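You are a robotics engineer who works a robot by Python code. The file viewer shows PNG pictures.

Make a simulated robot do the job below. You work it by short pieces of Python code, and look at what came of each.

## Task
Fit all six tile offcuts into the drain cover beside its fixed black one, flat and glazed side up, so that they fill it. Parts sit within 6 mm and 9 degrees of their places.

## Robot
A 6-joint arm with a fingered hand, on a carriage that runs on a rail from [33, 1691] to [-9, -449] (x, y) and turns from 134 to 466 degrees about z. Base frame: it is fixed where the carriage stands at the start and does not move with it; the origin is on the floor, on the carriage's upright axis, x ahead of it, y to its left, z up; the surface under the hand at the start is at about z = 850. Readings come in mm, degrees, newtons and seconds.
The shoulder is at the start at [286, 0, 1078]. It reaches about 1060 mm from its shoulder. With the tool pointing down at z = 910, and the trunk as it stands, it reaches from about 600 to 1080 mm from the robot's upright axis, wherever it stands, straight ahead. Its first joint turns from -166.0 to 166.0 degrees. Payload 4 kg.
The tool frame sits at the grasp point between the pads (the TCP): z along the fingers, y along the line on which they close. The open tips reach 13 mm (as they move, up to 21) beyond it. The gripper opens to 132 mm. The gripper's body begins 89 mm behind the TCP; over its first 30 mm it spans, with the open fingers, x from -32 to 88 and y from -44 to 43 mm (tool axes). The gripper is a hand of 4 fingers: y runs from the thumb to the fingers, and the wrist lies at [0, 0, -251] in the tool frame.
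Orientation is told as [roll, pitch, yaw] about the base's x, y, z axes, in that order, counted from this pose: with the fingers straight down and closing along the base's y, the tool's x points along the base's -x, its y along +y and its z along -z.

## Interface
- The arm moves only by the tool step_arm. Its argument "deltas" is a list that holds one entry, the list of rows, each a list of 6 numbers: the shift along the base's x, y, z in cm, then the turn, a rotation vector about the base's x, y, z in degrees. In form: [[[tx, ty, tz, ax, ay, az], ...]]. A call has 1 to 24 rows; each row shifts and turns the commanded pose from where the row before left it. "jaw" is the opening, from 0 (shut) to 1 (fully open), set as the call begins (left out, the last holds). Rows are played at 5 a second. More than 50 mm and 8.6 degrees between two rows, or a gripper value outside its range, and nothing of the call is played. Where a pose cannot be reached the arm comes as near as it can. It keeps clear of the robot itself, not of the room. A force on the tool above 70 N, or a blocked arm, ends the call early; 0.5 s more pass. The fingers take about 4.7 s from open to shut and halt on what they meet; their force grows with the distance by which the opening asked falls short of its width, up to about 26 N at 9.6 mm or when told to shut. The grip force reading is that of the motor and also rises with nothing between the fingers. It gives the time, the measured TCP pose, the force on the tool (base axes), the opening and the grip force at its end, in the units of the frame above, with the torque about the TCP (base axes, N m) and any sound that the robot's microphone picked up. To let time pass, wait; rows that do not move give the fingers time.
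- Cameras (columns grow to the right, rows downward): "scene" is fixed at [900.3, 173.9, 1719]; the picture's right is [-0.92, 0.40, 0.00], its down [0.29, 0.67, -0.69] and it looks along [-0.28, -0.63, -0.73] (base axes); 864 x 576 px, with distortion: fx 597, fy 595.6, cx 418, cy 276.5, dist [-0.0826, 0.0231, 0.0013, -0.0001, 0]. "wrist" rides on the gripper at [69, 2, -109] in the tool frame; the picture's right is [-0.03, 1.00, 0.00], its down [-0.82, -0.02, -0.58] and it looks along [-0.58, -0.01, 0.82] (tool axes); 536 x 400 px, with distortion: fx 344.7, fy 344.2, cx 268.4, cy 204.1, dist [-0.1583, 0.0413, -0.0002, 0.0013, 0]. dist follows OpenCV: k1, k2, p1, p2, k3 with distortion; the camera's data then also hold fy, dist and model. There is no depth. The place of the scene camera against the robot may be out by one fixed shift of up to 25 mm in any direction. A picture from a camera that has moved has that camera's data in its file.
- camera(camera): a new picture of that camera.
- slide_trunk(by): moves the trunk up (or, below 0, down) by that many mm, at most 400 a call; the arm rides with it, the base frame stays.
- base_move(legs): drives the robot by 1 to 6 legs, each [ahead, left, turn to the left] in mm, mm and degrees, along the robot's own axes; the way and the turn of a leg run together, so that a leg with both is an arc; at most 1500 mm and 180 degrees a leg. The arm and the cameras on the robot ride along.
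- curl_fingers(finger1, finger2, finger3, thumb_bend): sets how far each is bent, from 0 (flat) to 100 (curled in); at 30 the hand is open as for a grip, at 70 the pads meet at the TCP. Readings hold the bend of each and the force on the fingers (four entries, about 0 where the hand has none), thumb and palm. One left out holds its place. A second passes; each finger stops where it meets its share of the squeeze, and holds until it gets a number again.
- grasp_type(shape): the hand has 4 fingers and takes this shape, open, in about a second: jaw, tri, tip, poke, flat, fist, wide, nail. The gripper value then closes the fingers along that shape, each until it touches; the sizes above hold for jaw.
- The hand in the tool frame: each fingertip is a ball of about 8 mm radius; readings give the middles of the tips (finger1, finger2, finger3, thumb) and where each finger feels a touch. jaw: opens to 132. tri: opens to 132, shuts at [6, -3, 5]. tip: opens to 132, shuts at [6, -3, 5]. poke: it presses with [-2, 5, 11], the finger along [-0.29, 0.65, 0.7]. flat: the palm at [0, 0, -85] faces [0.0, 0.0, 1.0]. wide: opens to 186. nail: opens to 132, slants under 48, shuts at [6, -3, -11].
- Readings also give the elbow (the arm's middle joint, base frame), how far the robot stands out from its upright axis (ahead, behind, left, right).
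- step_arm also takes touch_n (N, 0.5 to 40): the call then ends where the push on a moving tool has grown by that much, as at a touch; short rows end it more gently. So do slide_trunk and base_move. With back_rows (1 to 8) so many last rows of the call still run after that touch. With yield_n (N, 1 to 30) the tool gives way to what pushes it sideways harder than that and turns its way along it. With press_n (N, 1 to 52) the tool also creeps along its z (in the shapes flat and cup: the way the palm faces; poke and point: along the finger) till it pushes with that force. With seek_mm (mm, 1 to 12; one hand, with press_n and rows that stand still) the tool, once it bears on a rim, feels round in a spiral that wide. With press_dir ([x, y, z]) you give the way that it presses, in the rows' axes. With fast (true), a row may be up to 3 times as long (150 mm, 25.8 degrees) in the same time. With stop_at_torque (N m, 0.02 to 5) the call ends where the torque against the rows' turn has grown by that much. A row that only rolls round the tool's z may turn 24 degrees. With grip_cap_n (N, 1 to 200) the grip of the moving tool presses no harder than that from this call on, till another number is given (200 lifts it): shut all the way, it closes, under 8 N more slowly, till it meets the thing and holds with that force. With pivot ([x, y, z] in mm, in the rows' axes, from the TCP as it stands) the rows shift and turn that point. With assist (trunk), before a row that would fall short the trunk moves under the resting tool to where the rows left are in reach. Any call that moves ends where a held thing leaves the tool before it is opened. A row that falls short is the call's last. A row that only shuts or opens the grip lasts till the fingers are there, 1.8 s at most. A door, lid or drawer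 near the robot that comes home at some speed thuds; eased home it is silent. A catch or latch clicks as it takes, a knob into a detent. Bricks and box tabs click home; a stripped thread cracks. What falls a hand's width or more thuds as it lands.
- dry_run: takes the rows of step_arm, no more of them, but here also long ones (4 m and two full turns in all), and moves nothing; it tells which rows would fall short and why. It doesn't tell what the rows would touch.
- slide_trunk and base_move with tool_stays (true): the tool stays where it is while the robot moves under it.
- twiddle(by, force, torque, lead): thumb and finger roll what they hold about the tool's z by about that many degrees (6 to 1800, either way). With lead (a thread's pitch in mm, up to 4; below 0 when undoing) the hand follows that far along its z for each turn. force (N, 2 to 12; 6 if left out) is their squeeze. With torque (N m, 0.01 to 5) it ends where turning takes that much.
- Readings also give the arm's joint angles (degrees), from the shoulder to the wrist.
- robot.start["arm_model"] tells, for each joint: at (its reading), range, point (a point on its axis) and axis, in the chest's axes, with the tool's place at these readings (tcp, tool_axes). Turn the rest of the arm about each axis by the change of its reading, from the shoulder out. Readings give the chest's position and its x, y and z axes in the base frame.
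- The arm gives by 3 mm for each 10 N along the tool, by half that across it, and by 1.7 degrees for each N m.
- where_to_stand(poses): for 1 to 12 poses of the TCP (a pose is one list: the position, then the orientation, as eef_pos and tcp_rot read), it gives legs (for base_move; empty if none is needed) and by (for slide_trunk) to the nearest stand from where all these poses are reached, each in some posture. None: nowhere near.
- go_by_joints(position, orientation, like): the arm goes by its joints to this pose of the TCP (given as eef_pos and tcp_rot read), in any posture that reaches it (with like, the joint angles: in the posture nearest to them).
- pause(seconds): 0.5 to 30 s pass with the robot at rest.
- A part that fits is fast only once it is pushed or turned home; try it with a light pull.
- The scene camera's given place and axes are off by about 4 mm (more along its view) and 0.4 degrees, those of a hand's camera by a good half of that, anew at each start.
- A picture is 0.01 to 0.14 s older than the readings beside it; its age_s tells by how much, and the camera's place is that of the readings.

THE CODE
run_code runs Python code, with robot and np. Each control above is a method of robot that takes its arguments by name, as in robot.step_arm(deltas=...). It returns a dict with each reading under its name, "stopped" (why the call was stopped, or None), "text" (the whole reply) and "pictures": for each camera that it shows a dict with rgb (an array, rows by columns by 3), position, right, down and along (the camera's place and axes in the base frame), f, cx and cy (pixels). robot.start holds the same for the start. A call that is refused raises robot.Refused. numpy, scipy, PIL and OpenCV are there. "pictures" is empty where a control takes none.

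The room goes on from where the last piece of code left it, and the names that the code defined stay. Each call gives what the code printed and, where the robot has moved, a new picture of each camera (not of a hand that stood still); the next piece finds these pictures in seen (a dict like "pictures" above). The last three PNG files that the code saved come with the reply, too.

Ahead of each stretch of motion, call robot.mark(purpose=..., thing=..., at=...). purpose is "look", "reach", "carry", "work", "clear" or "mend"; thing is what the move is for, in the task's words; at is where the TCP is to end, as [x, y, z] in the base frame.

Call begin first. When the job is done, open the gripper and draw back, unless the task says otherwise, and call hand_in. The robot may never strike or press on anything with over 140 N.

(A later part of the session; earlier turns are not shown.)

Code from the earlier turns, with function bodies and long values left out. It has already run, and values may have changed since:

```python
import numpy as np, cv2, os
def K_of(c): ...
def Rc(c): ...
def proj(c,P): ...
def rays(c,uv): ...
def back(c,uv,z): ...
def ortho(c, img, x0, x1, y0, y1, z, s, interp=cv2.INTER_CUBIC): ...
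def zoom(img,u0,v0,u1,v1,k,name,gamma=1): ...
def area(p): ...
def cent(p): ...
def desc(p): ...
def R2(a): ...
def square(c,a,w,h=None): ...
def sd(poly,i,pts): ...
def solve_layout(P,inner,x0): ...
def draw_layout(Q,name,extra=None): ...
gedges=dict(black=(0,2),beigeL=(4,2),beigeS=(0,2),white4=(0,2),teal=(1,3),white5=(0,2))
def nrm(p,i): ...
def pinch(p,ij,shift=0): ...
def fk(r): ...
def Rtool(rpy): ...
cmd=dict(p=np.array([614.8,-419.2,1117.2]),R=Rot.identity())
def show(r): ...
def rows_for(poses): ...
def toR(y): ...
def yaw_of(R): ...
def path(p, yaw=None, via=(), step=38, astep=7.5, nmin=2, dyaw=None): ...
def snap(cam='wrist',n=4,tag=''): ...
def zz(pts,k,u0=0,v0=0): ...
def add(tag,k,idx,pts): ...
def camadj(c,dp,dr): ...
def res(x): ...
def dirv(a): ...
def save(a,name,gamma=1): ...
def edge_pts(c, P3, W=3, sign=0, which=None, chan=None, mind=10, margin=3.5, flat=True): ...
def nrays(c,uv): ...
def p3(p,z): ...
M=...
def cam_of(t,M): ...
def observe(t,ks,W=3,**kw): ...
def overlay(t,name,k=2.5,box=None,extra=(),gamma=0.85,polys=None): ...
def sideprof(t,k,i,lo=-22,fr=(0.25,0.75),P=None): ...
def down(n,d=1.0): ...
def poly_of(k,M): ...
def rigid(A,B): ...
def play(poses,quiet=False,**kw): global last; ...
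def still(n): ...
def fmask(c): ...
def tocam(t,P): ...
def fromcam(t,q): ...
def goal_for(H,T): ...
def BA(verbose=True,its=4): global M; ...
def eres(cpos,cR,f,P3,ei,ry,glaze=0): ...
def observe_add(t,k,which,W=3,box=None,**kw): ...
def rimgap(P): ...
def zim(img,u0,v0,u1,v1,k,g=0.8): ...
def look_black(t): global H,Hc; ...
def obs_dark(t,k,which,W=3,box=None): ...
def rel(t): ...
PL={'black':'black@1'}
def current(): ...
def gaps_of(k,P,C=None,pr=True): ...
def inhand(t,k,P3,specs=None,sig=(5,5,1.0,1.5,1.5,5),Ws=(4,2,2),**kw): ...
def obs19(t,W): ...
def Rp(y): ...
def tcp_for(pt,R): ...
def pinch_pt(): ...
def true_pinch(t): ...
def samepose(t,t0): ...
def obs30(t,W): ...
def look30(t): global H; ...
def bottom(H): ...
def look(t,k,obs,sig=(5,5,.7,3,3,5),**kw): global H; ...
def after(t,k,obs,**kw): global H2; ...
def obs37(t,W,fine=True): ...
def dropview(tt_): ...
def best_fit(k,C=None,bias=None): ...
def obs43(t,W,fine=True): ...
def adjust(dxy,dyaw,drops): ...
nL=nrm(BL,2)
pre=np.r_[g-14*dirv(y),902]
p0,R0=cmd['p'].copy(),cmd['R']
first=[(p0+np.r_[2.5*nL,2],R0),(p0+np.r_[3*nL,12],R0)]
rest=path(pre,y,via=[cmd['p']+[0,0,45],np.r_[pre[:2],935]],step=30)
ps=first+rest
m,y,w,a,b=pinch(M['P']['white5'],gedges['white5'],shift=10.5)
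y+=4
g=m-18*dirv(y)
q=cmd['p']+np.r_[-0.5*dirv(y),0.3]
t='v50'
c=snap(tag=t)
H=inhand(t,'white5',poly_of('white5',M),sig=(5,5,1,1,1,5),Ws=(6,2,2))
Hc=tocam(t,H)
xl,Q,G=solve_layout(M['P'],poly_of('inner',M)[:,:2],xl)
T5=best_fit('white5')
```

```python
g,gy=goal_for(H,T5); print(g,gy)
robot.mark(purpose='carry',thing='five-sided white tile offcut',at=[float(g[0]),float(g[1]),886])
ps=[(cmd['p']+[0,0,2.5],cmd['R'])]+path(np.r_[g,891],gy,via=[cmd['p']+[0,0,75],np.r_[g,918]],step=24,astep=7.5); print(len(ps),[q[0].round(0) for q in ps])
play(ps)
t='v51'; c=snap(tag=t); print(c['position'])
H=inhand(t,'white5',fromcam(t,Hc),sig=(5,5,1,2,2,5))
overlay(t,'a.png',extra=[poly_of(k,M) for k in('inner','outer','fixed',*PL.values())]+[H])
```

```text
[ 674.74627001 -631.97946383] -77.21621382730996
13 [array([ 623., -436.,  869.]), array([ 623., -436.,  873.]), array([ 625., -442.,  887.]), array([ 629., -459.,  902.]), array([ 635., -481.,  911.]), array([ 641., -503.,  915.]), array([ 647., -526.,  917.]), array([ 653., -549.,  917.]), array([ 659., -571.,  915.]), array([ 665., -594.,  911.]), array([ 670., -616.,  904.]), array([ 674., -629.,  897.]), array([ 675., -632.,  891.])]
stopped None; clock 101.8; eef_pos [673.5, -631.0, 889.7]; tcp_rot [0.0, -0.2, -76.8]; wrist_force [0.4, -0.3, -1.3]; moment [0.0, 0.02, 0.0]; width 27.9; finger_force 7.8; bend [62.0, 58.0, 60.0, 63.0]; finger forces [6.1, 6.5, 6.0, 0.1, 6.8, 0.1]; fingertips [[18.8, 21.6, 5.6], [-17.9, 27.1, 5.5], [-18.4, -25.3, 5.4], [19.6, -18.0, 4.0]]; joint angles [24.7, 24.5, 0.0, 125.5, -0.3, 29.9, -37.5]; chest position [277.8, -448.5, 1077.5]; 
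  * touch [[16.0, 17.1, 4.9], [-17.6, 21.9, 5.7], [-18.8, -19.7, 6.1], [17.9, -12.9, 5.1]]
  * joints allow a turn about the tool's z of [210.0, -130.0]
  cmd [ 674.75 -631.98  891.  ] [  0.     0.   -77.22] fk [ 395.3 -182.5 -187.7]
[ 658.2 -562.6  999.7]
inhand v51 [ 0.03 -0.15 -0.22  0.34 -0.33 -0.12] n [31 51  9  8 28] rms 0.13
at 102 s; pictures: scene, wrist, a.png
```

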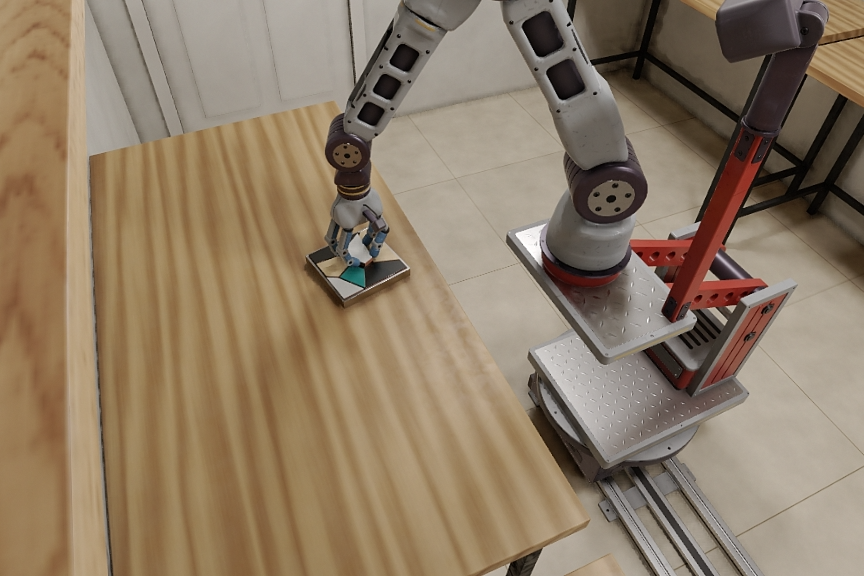

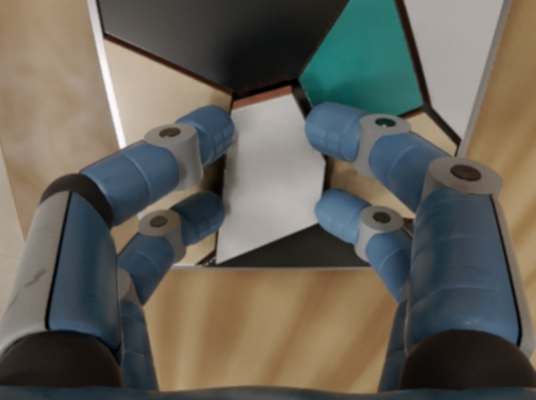

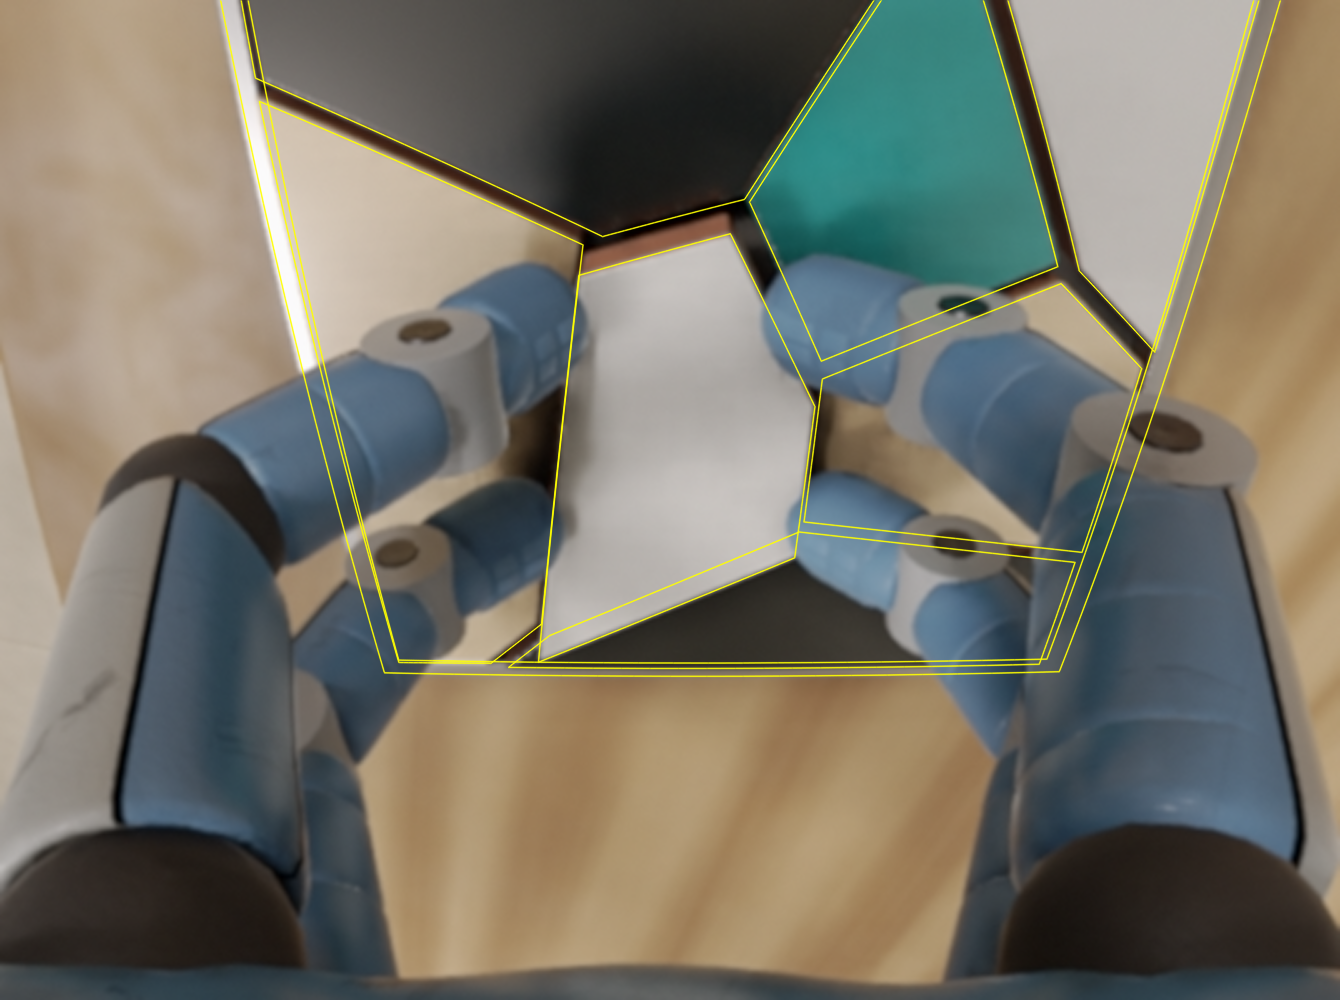

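```python
def obs51(t,W,fine=True):
    observe_add(t,'beigeL@2',[3],W=W,box=(95,25,225,105),mind=40); observe_add(t,'white4@2',[0,1],W=W,box=(395,0,470,150),mind=40)
    observe_add(t,'teal@1',[1,2],W=W,box=(295,0,435,112),mind=25); observe_add(t,'black@1',[0],W=W,box=(230,255,360,285))
    if fine:
        observe_add(t,'outer',[0],W=W,box=(75,0,130,140),mind=10); observe_add(t,'beigeS@1',[3],W=W,box=(420,105,470,155),mind=30); observe_add(t,'beigeL@2',[1],W=W,box=(190,245,217,275),mind=30,margin=2.5)
t='v51'; obs51(t,4,False); BA(False,3); obs51(t,2); BA(True,3)
H=inhand(t,'white5',fromcam(t,Hc),sig=(5,5,.7,2,2,5),mind=15); Hc=tocam(t,H)
print(H.round(1)); gaps_of('white5',H); gaps_of('white5',bottom(H)); print(rel(t),cam_of(t,M)['position'])
T5=best_fit('white5'); print('to best',rigid(H[:,:2],T5)[0],cent(T5)-cent(H[:,:2]))
overlay(t,'a.png',extra=[H],gamma=0.7)
```

```text
z [858.94 869.19 871.03] +- [0.72 0.73 0.73]
cov [ 683.6  -623.19   11.51  142.92  151.15] +- [0.26 0.26 0.07 0.18 0.19]
sc [  4.67   7.04 -18.59  -0.05  -0.1   -0.09] +- [1.89 1.12 2.07 0.08 0.09 0.07]
mount [ 1.35  2.18  0.61 -0.03 -0.15  0.04] +- [0.29 0.49 0.64 0.04 0.06 0.06]
{('v1', 'inner'): 0.47, ('v30', 'outer'): 0.58, ('v33', 'outer'): 0.48, ('v45', 'outer'): 0.53}
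v51 [ 0.67 -0.96 -0.52  0.11  0.07  0.02]
inhand v51 [ 0.03 -0.14 -0.21  0.35 -0.32 -0.12] n [31 51  9  8 28] rms 0.13
[[ 655.9 -609.3  883.3]
 [ 659.  -687.8  882.1]
 [ 700.  -652.5  882.6]
 [ 694.6 -622.9  883. ]
 [ 675.4 -599.2  883.4]]
   beigeL 2 white5 0 [1.47 1.15]
   white5 1 black 3 [2.95 3.41]
   beigeS 0 white5 2 [2.73 2.82]
   teal 3 white5 3 [3.6  3.15]
   white5 4 fixed 2 [1.4  1.75]
   beigeL 2 white5 0 [1.45 1.13]
   white5 1 black 3 [3.07 3.53]
   beigeS 0 white5 2 [2.73 2.82]
   teal 3 white5 3 [3.53 3.08]
   white5 4 fixed 2 [1.27 1.62]
[-68.1   1.  108.9] [ 660.62228817 -565.37159414  999.94803797]
best white5 [-0.9  -1.34  0.31]
   beigeL 2 white5 0 [2.03 2.06]
   white5 1 black 3 [2.18 2.4 ]
   beigeS 0 white5 2 [2.01 2.23]
   teal 3 white5 3 [3.2  2.89]
   white5 4 fixed 2 [2.35 2.6 ]
to best -0.2507003806453377 [ 0.78570886 -0.57790305]
at 102 s; pictures: a.png
```

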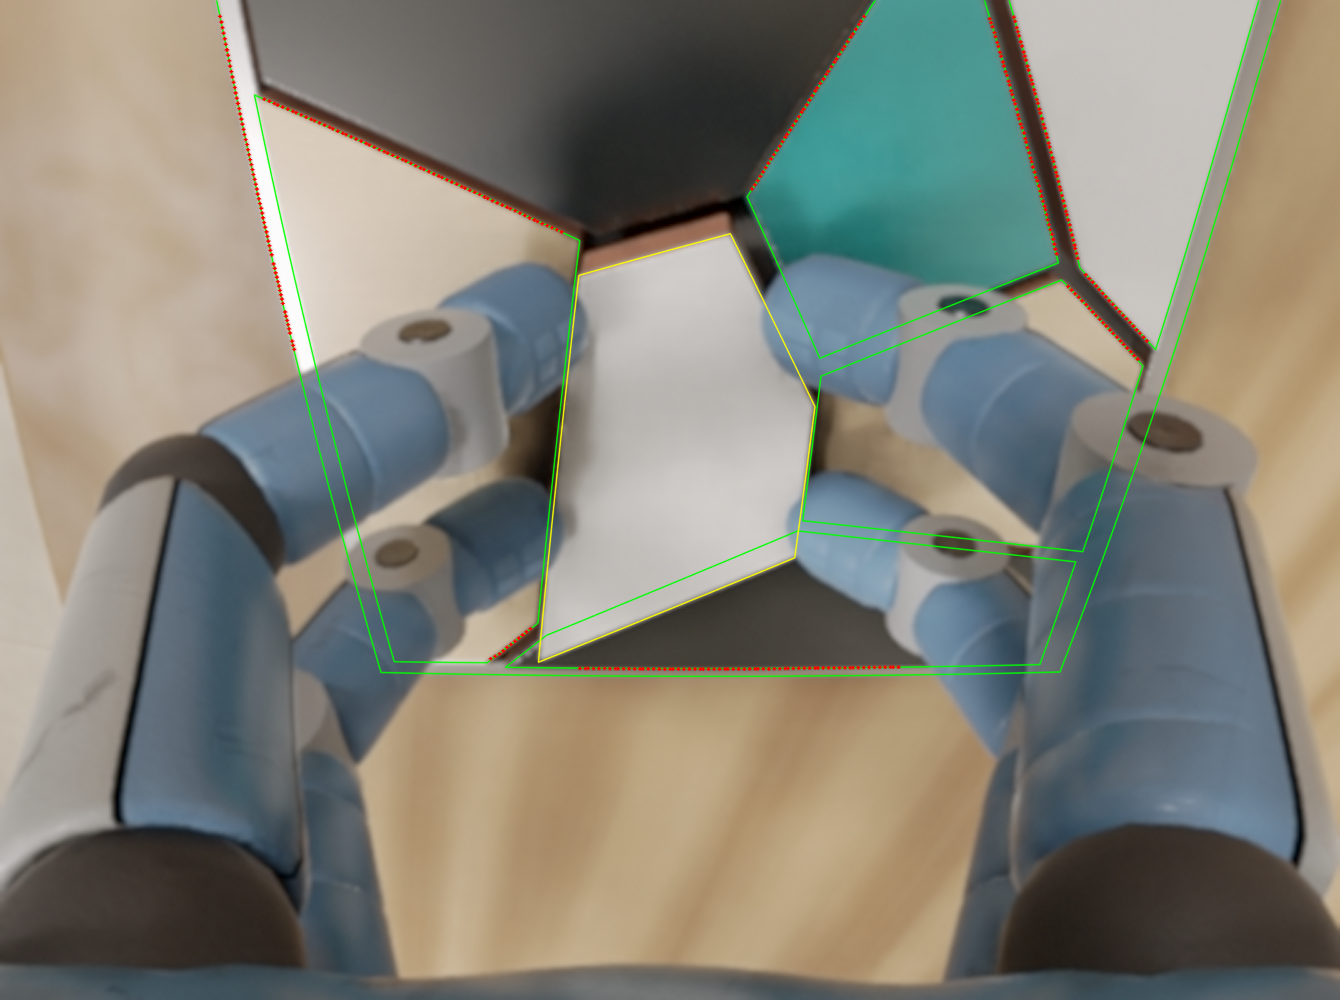

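```python
play(adjust(np.array([0.6,-0.5]),-0.1,(1,2.4,3.5,4.3)),touch_n=3.5)
look('v52','white5',obs51,sig=(5,5,.7,2,2,5),mind=15); print(cam_of('v52',M)['position'])
```

```text
stopped None; clock 102.9; eef_pos [674.3, -631.8, 887.8]; tcp_rot [0.0, -0.3, -76.8]; wrist_force [0.5, 0.1, -1.1]; moment [0.02, -0.01, -0.03]; width 27.9; finger_force 7.8; bend [62.0, 58.0, 60.0, 63.0]; finger forces [6.0, 6.7, 6.2, 0.1, 6.8, 0.1]; fingertips [[18.8, 21.6, 5.6], [-17.9, 27.1, 5.5], [-18.4, -25.3, 5.4], [19.6, -18.0, 4.0]]; joint angles [24.7, 25.0, 0.0, 125.4, -0.5, 29.4, -37.4]; chest position [277.7, -448.5, 1077.5]; 
  * touch [[16.2, 17.4, 5.3], [-18.3, 21.9, 6.2], [-19.1, -19.8, 5.5], [18.2, -13.3, 5.1]]
  * joints allow a turn about the tool's z of [210.0, -130.0]
  cmd [ 675.36 -632.48  886.7 ] [  0.     0.   -77.32] fk [ 396.5 -183.5 -191.1]
inhand v52 [-0.06  0.01  0.11 -0.07  0.22 -0.1 ] n [31 51 11  8 28] rms 0.14
[[ 657.  -609.5  879.7]
 [ 659.9 -688.   878.7]
 [ 701.  -652.8  878.9]
 [ 695.6 -623.2  879.3]
 [ 676.5 -599.4  879.7]]
   beigeL 2 white5 0 [2.39 2.23]
   white5 1 black 3 [2.24 2.58]
   beigeS 0 white5 2 [1.73 1.88]
   teal 3 white5 3 [2.85 2.46]
   white5 4 fixed 2 [2.06 2.37]
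bottom
   beigeL 2 white5 0 [2.35 2.18]
   white5 1 black 3 [2.36 2.7 ]
   beigeS 0 white5 2 [1.76 1.91]
   teal 3 white5 3 [2.82 2.43]
   white5 4 fixed 2 [1.94 2.24]
[-68.4   1.3 109.4] [ 669.65235892 -614.37300164  880.53592218]
to nominal -0.44377590995351235 [0.66713472 0.99490004]
[ 661.61286776 -565.44421071  996.13592218]
at 103 s; pictures: scene, wrist, a.png
```

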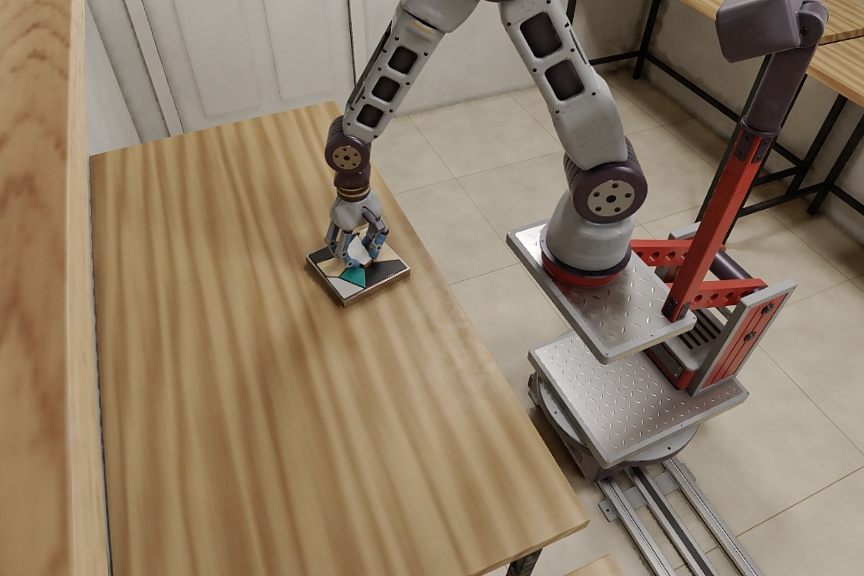

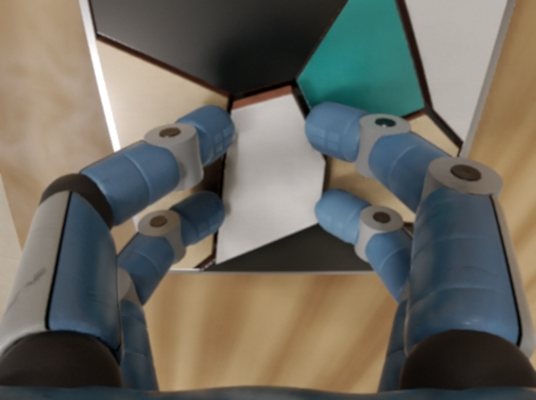

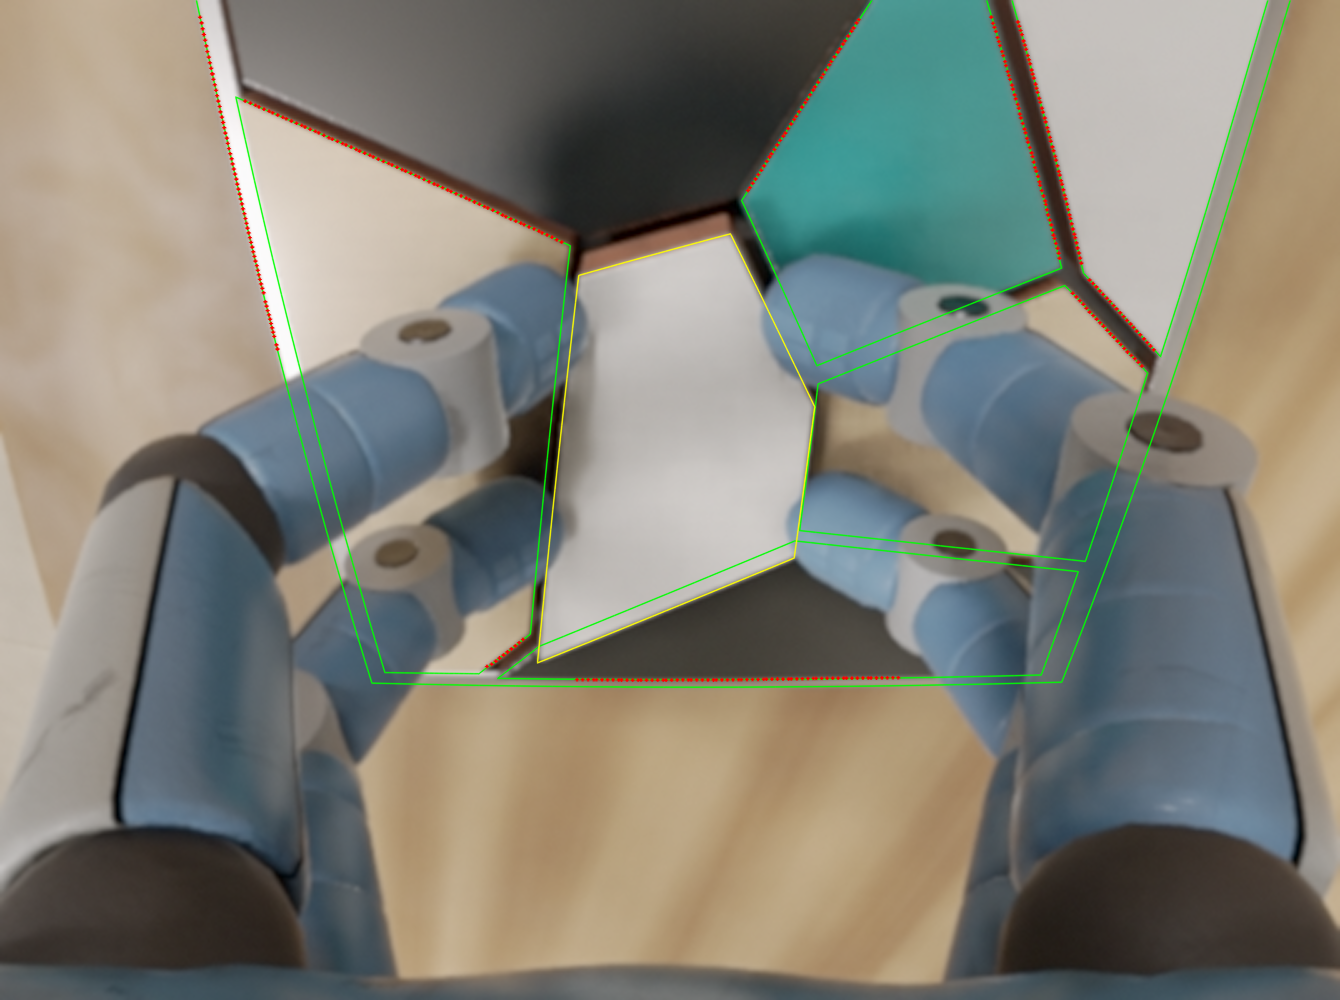

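```python
robot.mark(purpose='clear',thing='five-sided white tile offcut',at=[float(v) for v in cmd['p']])
play(still(1),jaw=51/132)
after('v53','white5',obs51,mind=15)
```

```text
stopped None; clock 104.6; eef_pos [674.4, -631.8, 887.9]; tcp_rot [0.0, -0.3, -76.8]; wrist_force [-1.4, -0.3, 0.2]; moment [-0.03, 0.02, -0.03]; width 51.1; finger_force 0.0; bend [55.0, 54.0, 53.0, 55.0]; finger forces [0.0, 0.0, 0.3, 0.1, 0.1, 0.0]; fingertips [[17.3, 33.1, 4.4], [-18.0, 35.3, 5.4], [-17.6, -34.6, 4.5], [18.7, -33.2, 4.4]]; joint angles [24.7, 25.0, 0.0, 125.4, -0.5, 29.4, -37.3]; chest position [277.8, -448.5, 1077.5]; 
  * mean force [0.21, 0.1, 0.06]
  * touch [None, None, [-14.0, -36.0, 15.7], None]
  * joints allow a turn about the tool's z of [210.0, -130.0]
  cmd [ 675.36 -632.48  886.7 ] [  0.     0.   -77.32] fk [ 396.5 -183.5 -191.1]
inhand v53 [ 0.3   1.05  0.18 -0.    0.48 -0.94] n [74 51 27 34 27] rms 0.11
[[ 657.7 -608.1  871.4]
 [ 659.3 -686.7  871.4]
 [ 701.  -652.1  871. ]
 [ 696.1 -622.5  871.1]
 [ 677.4 -598.3  871.2]]
   beigeL 2 white5 0 [1.87 3.  ]
   white5 1 black 3 [3.67 3.12]
   beigeS 0 white5 2 [1.13 1.78]
   teal 3 white5 3 [1.46 1.56]
   white5 4 fixed 2 [1.47 1.41]
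at 105 s; pictures: scene, wrist, a.png
```

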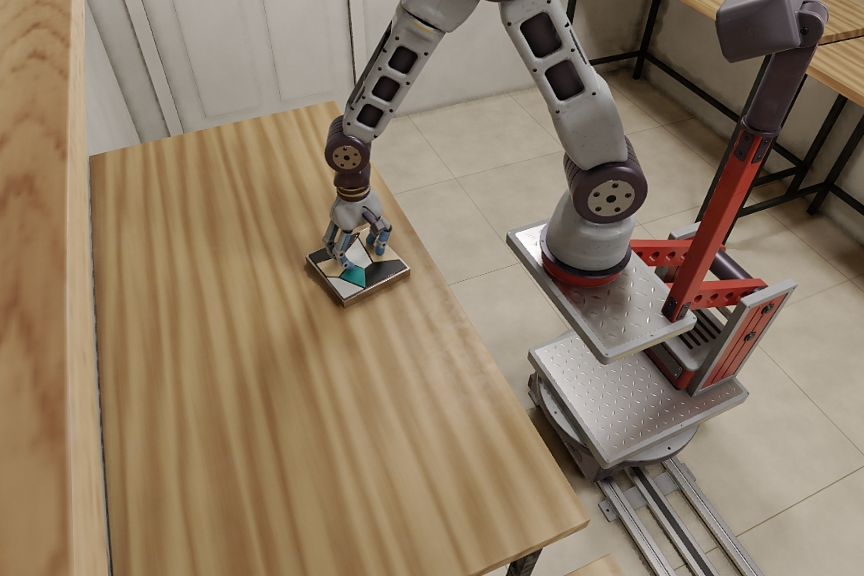

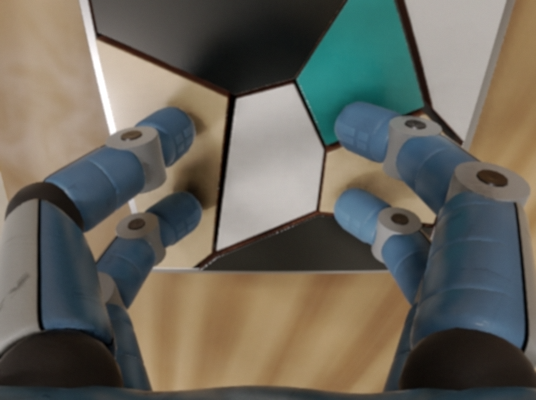

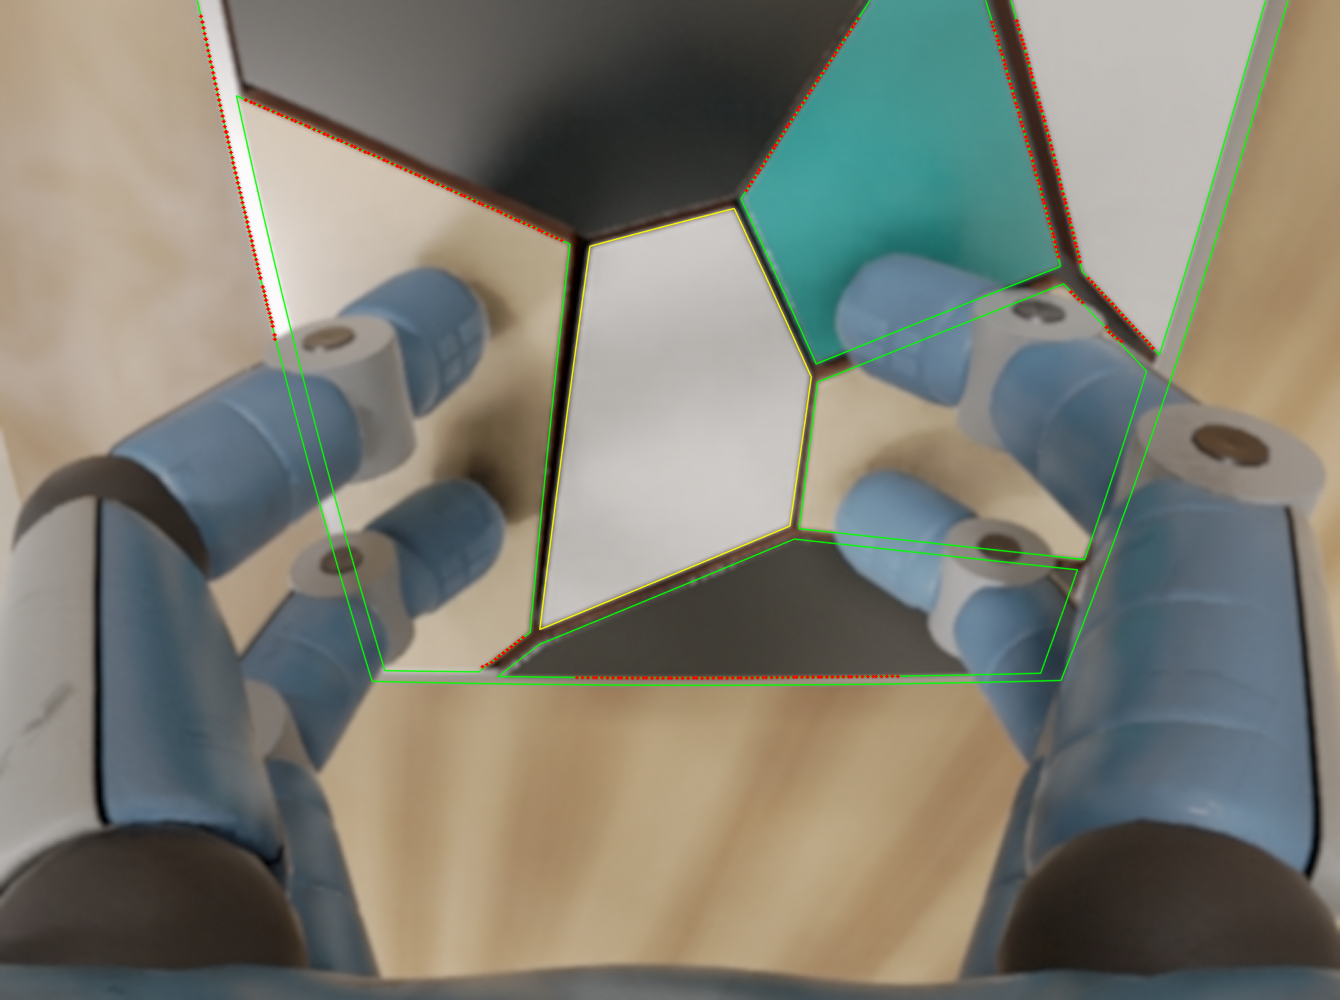

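```python
PL['white5']='white5@1'; observe('v53',['white5@1'],W=3,mind=15); dropview('v51'); dropview('v52')
tgt=np.array([615,-520,1015.])
robot.mark(purpose='clear',thing='drain cover',at=[float(v) for v in tgt])
p0=cmd['p'].copy(); first=[(p0+[0,0,4],cmd['R'])]; cmd['p']=first[0][0]; rest=path(tgt,-60,via=[p0+[0,0,80]],step=20); cmd['p']=p0
play(first+rest,jaw=1)
t='v54'; c=snap(tag=t,n=6); cs=snap('scene',tag='s54',n=6)
for W in(4,2):
    observe(t,['white5@1','teal@1','beigeS@1',('white4@2',[0,1,3]),('beigeL@2',[1,2,3]),('black@1',[0])],W=W,mind=20); BA(W==2,3)
xl,Q,G=solve_layout(M['P'],poly_of('inner',M)[:,:2],xl)
WH=dict(white4=[0,1,2,3],beigeL=[0,1,2,3],black=[0,1,2,3])
for k,v in PL.items():
    P=poly_of(v,M); Hf=inhand(t,k,P,sig=(3,3,3,3,3,5),Ws=(1.5,1.5),which=WH.get(k),mind=8)
    print(k,'off',np.linalg.norm(cent(P[:,:2])-cent(Q[k])).round(1),'mm',round(rigid(Q[k],P[:,:2])[0],1),'deg; z',Hf[:,2].round(1))
c=cam_of(t,M); save(ortho(c,c['rgb'],584,784,-723,-523,871,5),'a.png',0.8)
overlay('s54','b.png',9,(295,215,420,315),extra=[poly_of(k,M) for k in PL.values()]); save(zim(cs['rgb'],295,215,420,315,9),'c.png')
```

```text
stopped None; clock 107.6; eef_pos [614.1, -519.7, 1014.4]; tcp_rot [0.0, 0.1, -59.9]; wrist_force [0.0, -0.1, -1.4]; moment [-0.01, -0.02, 0.02]; width 131.9; finger_force 0.2; bend [30.0, 30.0, 30.0, 30.0]; finger forces [0.1, 0.0, 0.1, 0.1, 0.0, 0.0]; fingertips [[18.2, 73.8, 4.9], [-17.5, 73.8, 6.5], [-18.5, -74.1, 5.4], [18.8, -75.2, 6.5]]; joint angles [12.0, 1.1, 0.0, 133.4, 0.1, 45.6, -42.1]; chest position [277.8, -448.5, 1077.5]; 
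  * joints allow a turn about the tool's z of [210.0, -130.0]
  cmd [ 615. -520. 1015.] [  0.   0. -60.] fk [336.6 -71.2 -63.1]
z [858.91 869.16 870.99] +- [0.72 0.73 0.73]
cov [ 683.59 -623.24   11.52  142.93  151.16] +- [0.25 0.26 0.07 0.18 0.18]
sc [  4.68   7.09 -18.7   -0.05  -0.09  -0.08] +- [1.88 1.11 2.06 0.08 0.09 0.07]
mount [ 1.25  2.2   0.57 -0.03 -0.13  0.04] +- [0.29 0.49 0.64 0.04 0.06 0.06]
{('v1', 'inner'): 0.47, ('v30', 'outer'): 0.58, ('v33', 'outer'): 0.47, ('v45', 'outer'): 0.52}
v54 [ 0.35 -1.09  1.14  0.1  -0.06  0.04]
inhand v54 [ 4.48  0.09 -1.78 -3.31  2.48 -2.23] n [50  8 22  8] rms 0.14
black off 1.8 mm 0.2 deg; z [873.1 867.  865.6 868.2 872.1]
inhand v54 [-0.18  0.34  0.66 -0.34  0.4  -0.28] n [ 7  5 32 26] rms 0.07
beigeL off 1.7 mm 0.3 deg; z [872.  871.8 871.7 871.2 871.5]
inhand v54 [-2.23  1.67  4.67  0.57 -0.69  0.33] n [25  6 30 22] rms 0.11
white4 off 1.3 mm -0.2 deg; z [875.5 875.5 875.6 876.1]
inhand v54 [ 0.31  0.06 -0.5  -0.65 -0.97  0.03] n [19 24 25 11] rms 0.06
teal off 1.0 mm -0.1 deg; z [870.8 871.  869.9 870.2]
inhand v54 [ 0.92 -0.82 -1.29 -1.67  1.43 -1.05] n [10 23 14  7 19] rms 0.1
beigeS off 0.9 mm 0.2 deg; z [870.4 871.1 869.6 868.6 868.8]
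inhand v54 [ 0.72 -1.46 -2.27 -1.53 -0.19 -0.22] n [32 24 10 11  9] rms 0.06
white5 off 0.5 mm -0.4 deg; z [868.  870.1 869.3 868.5 867.8]
at 108 s; pictures: scene, wrist, a.png, b.png, c.png
```

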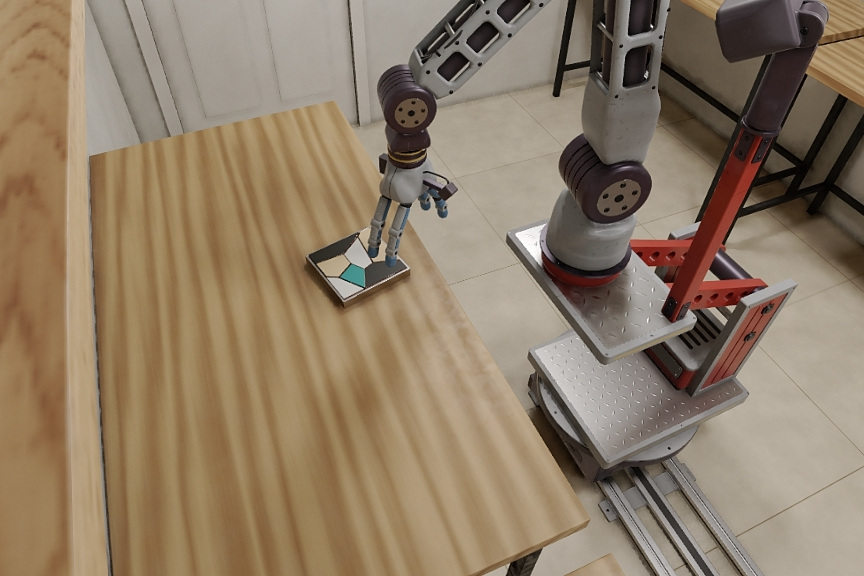

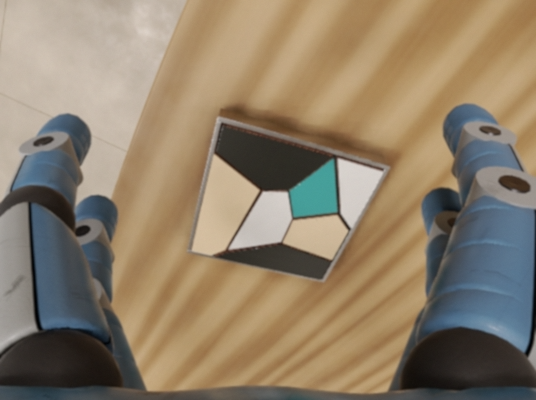

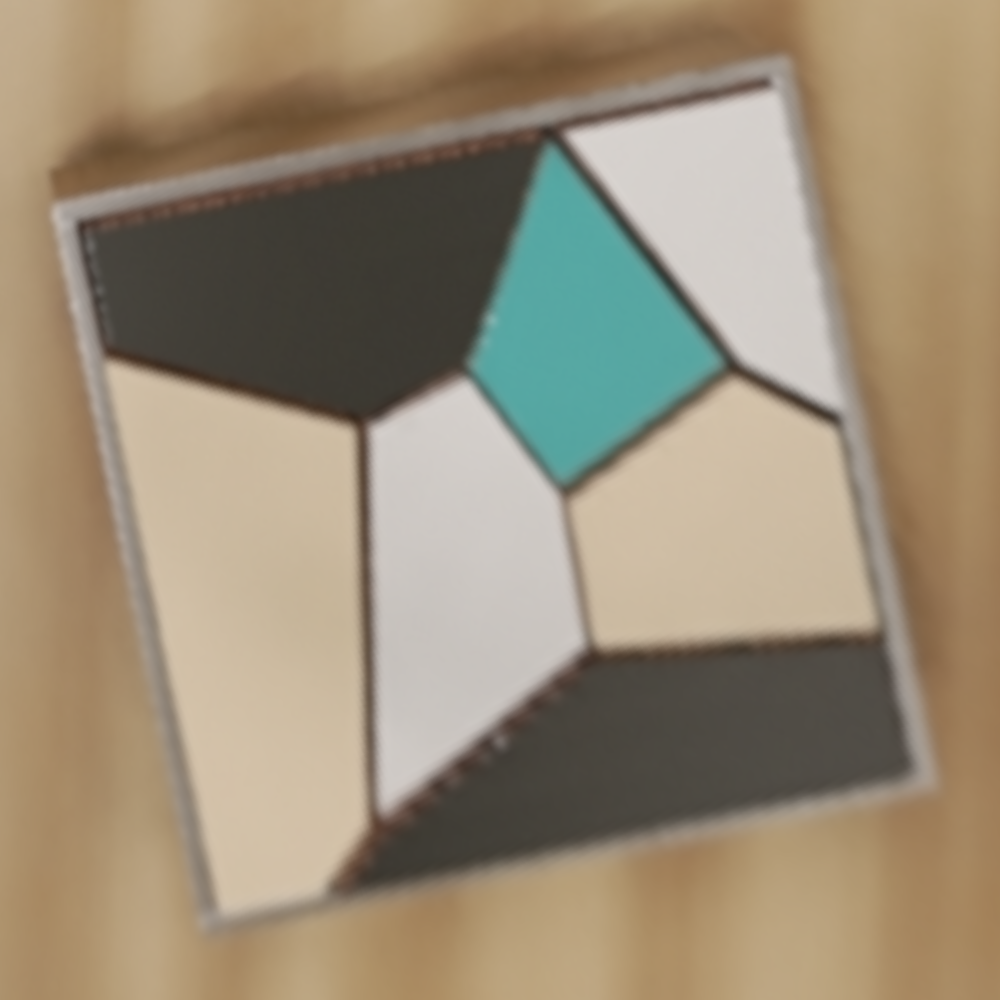

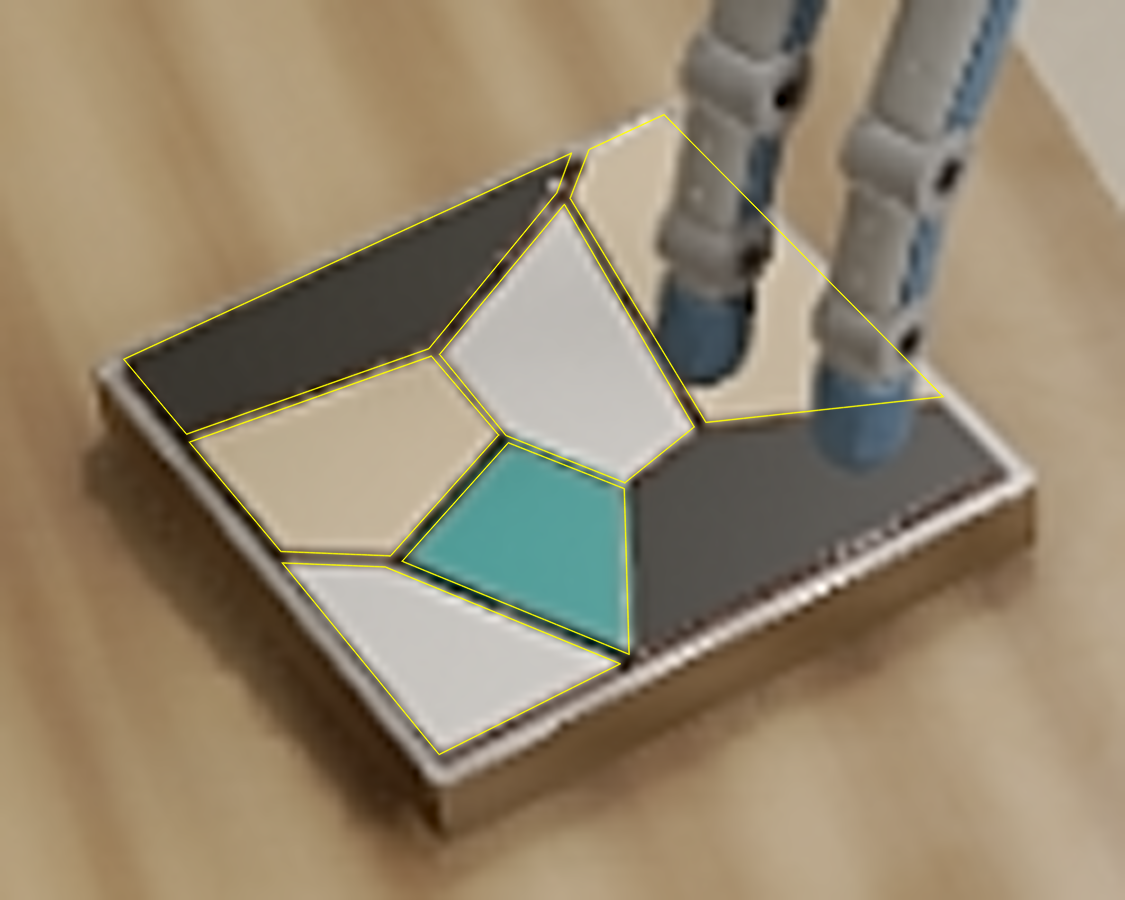

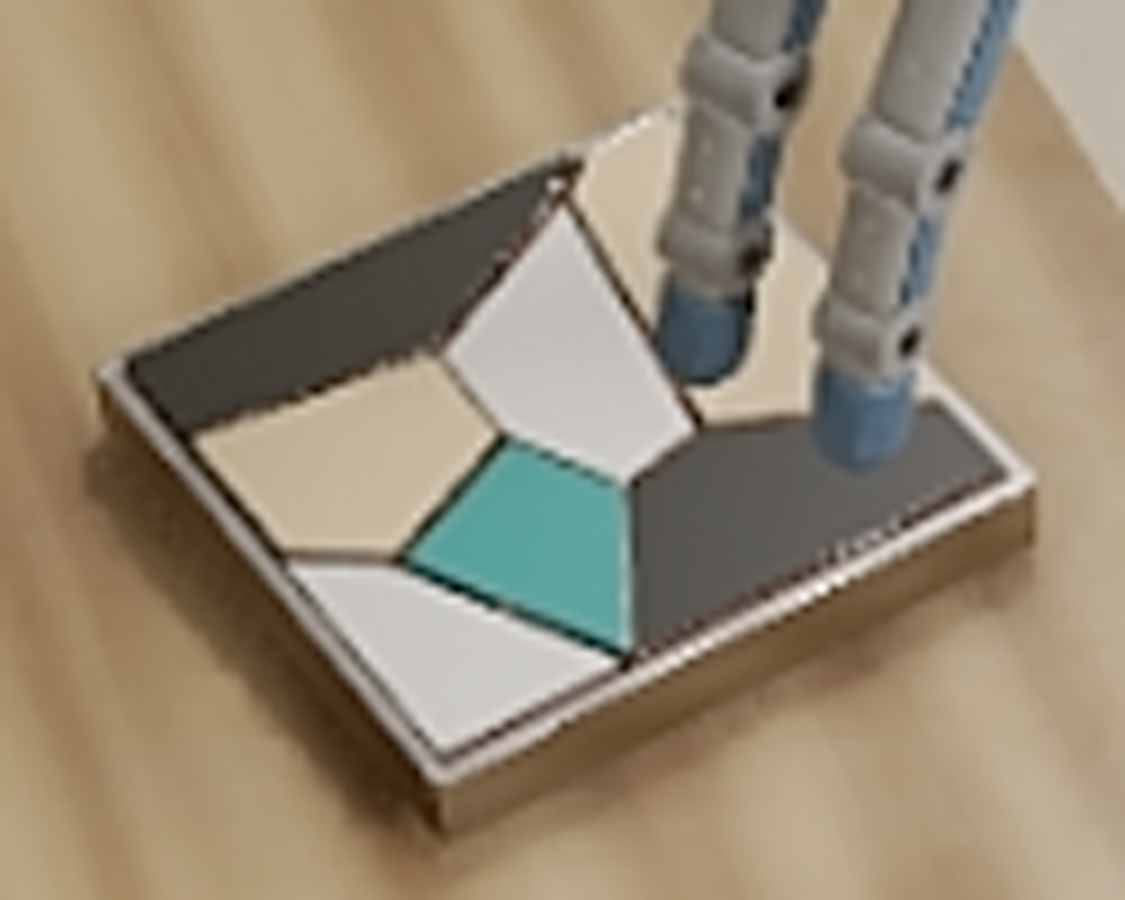

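Request:
hand_in()

```text
Handed in.
```

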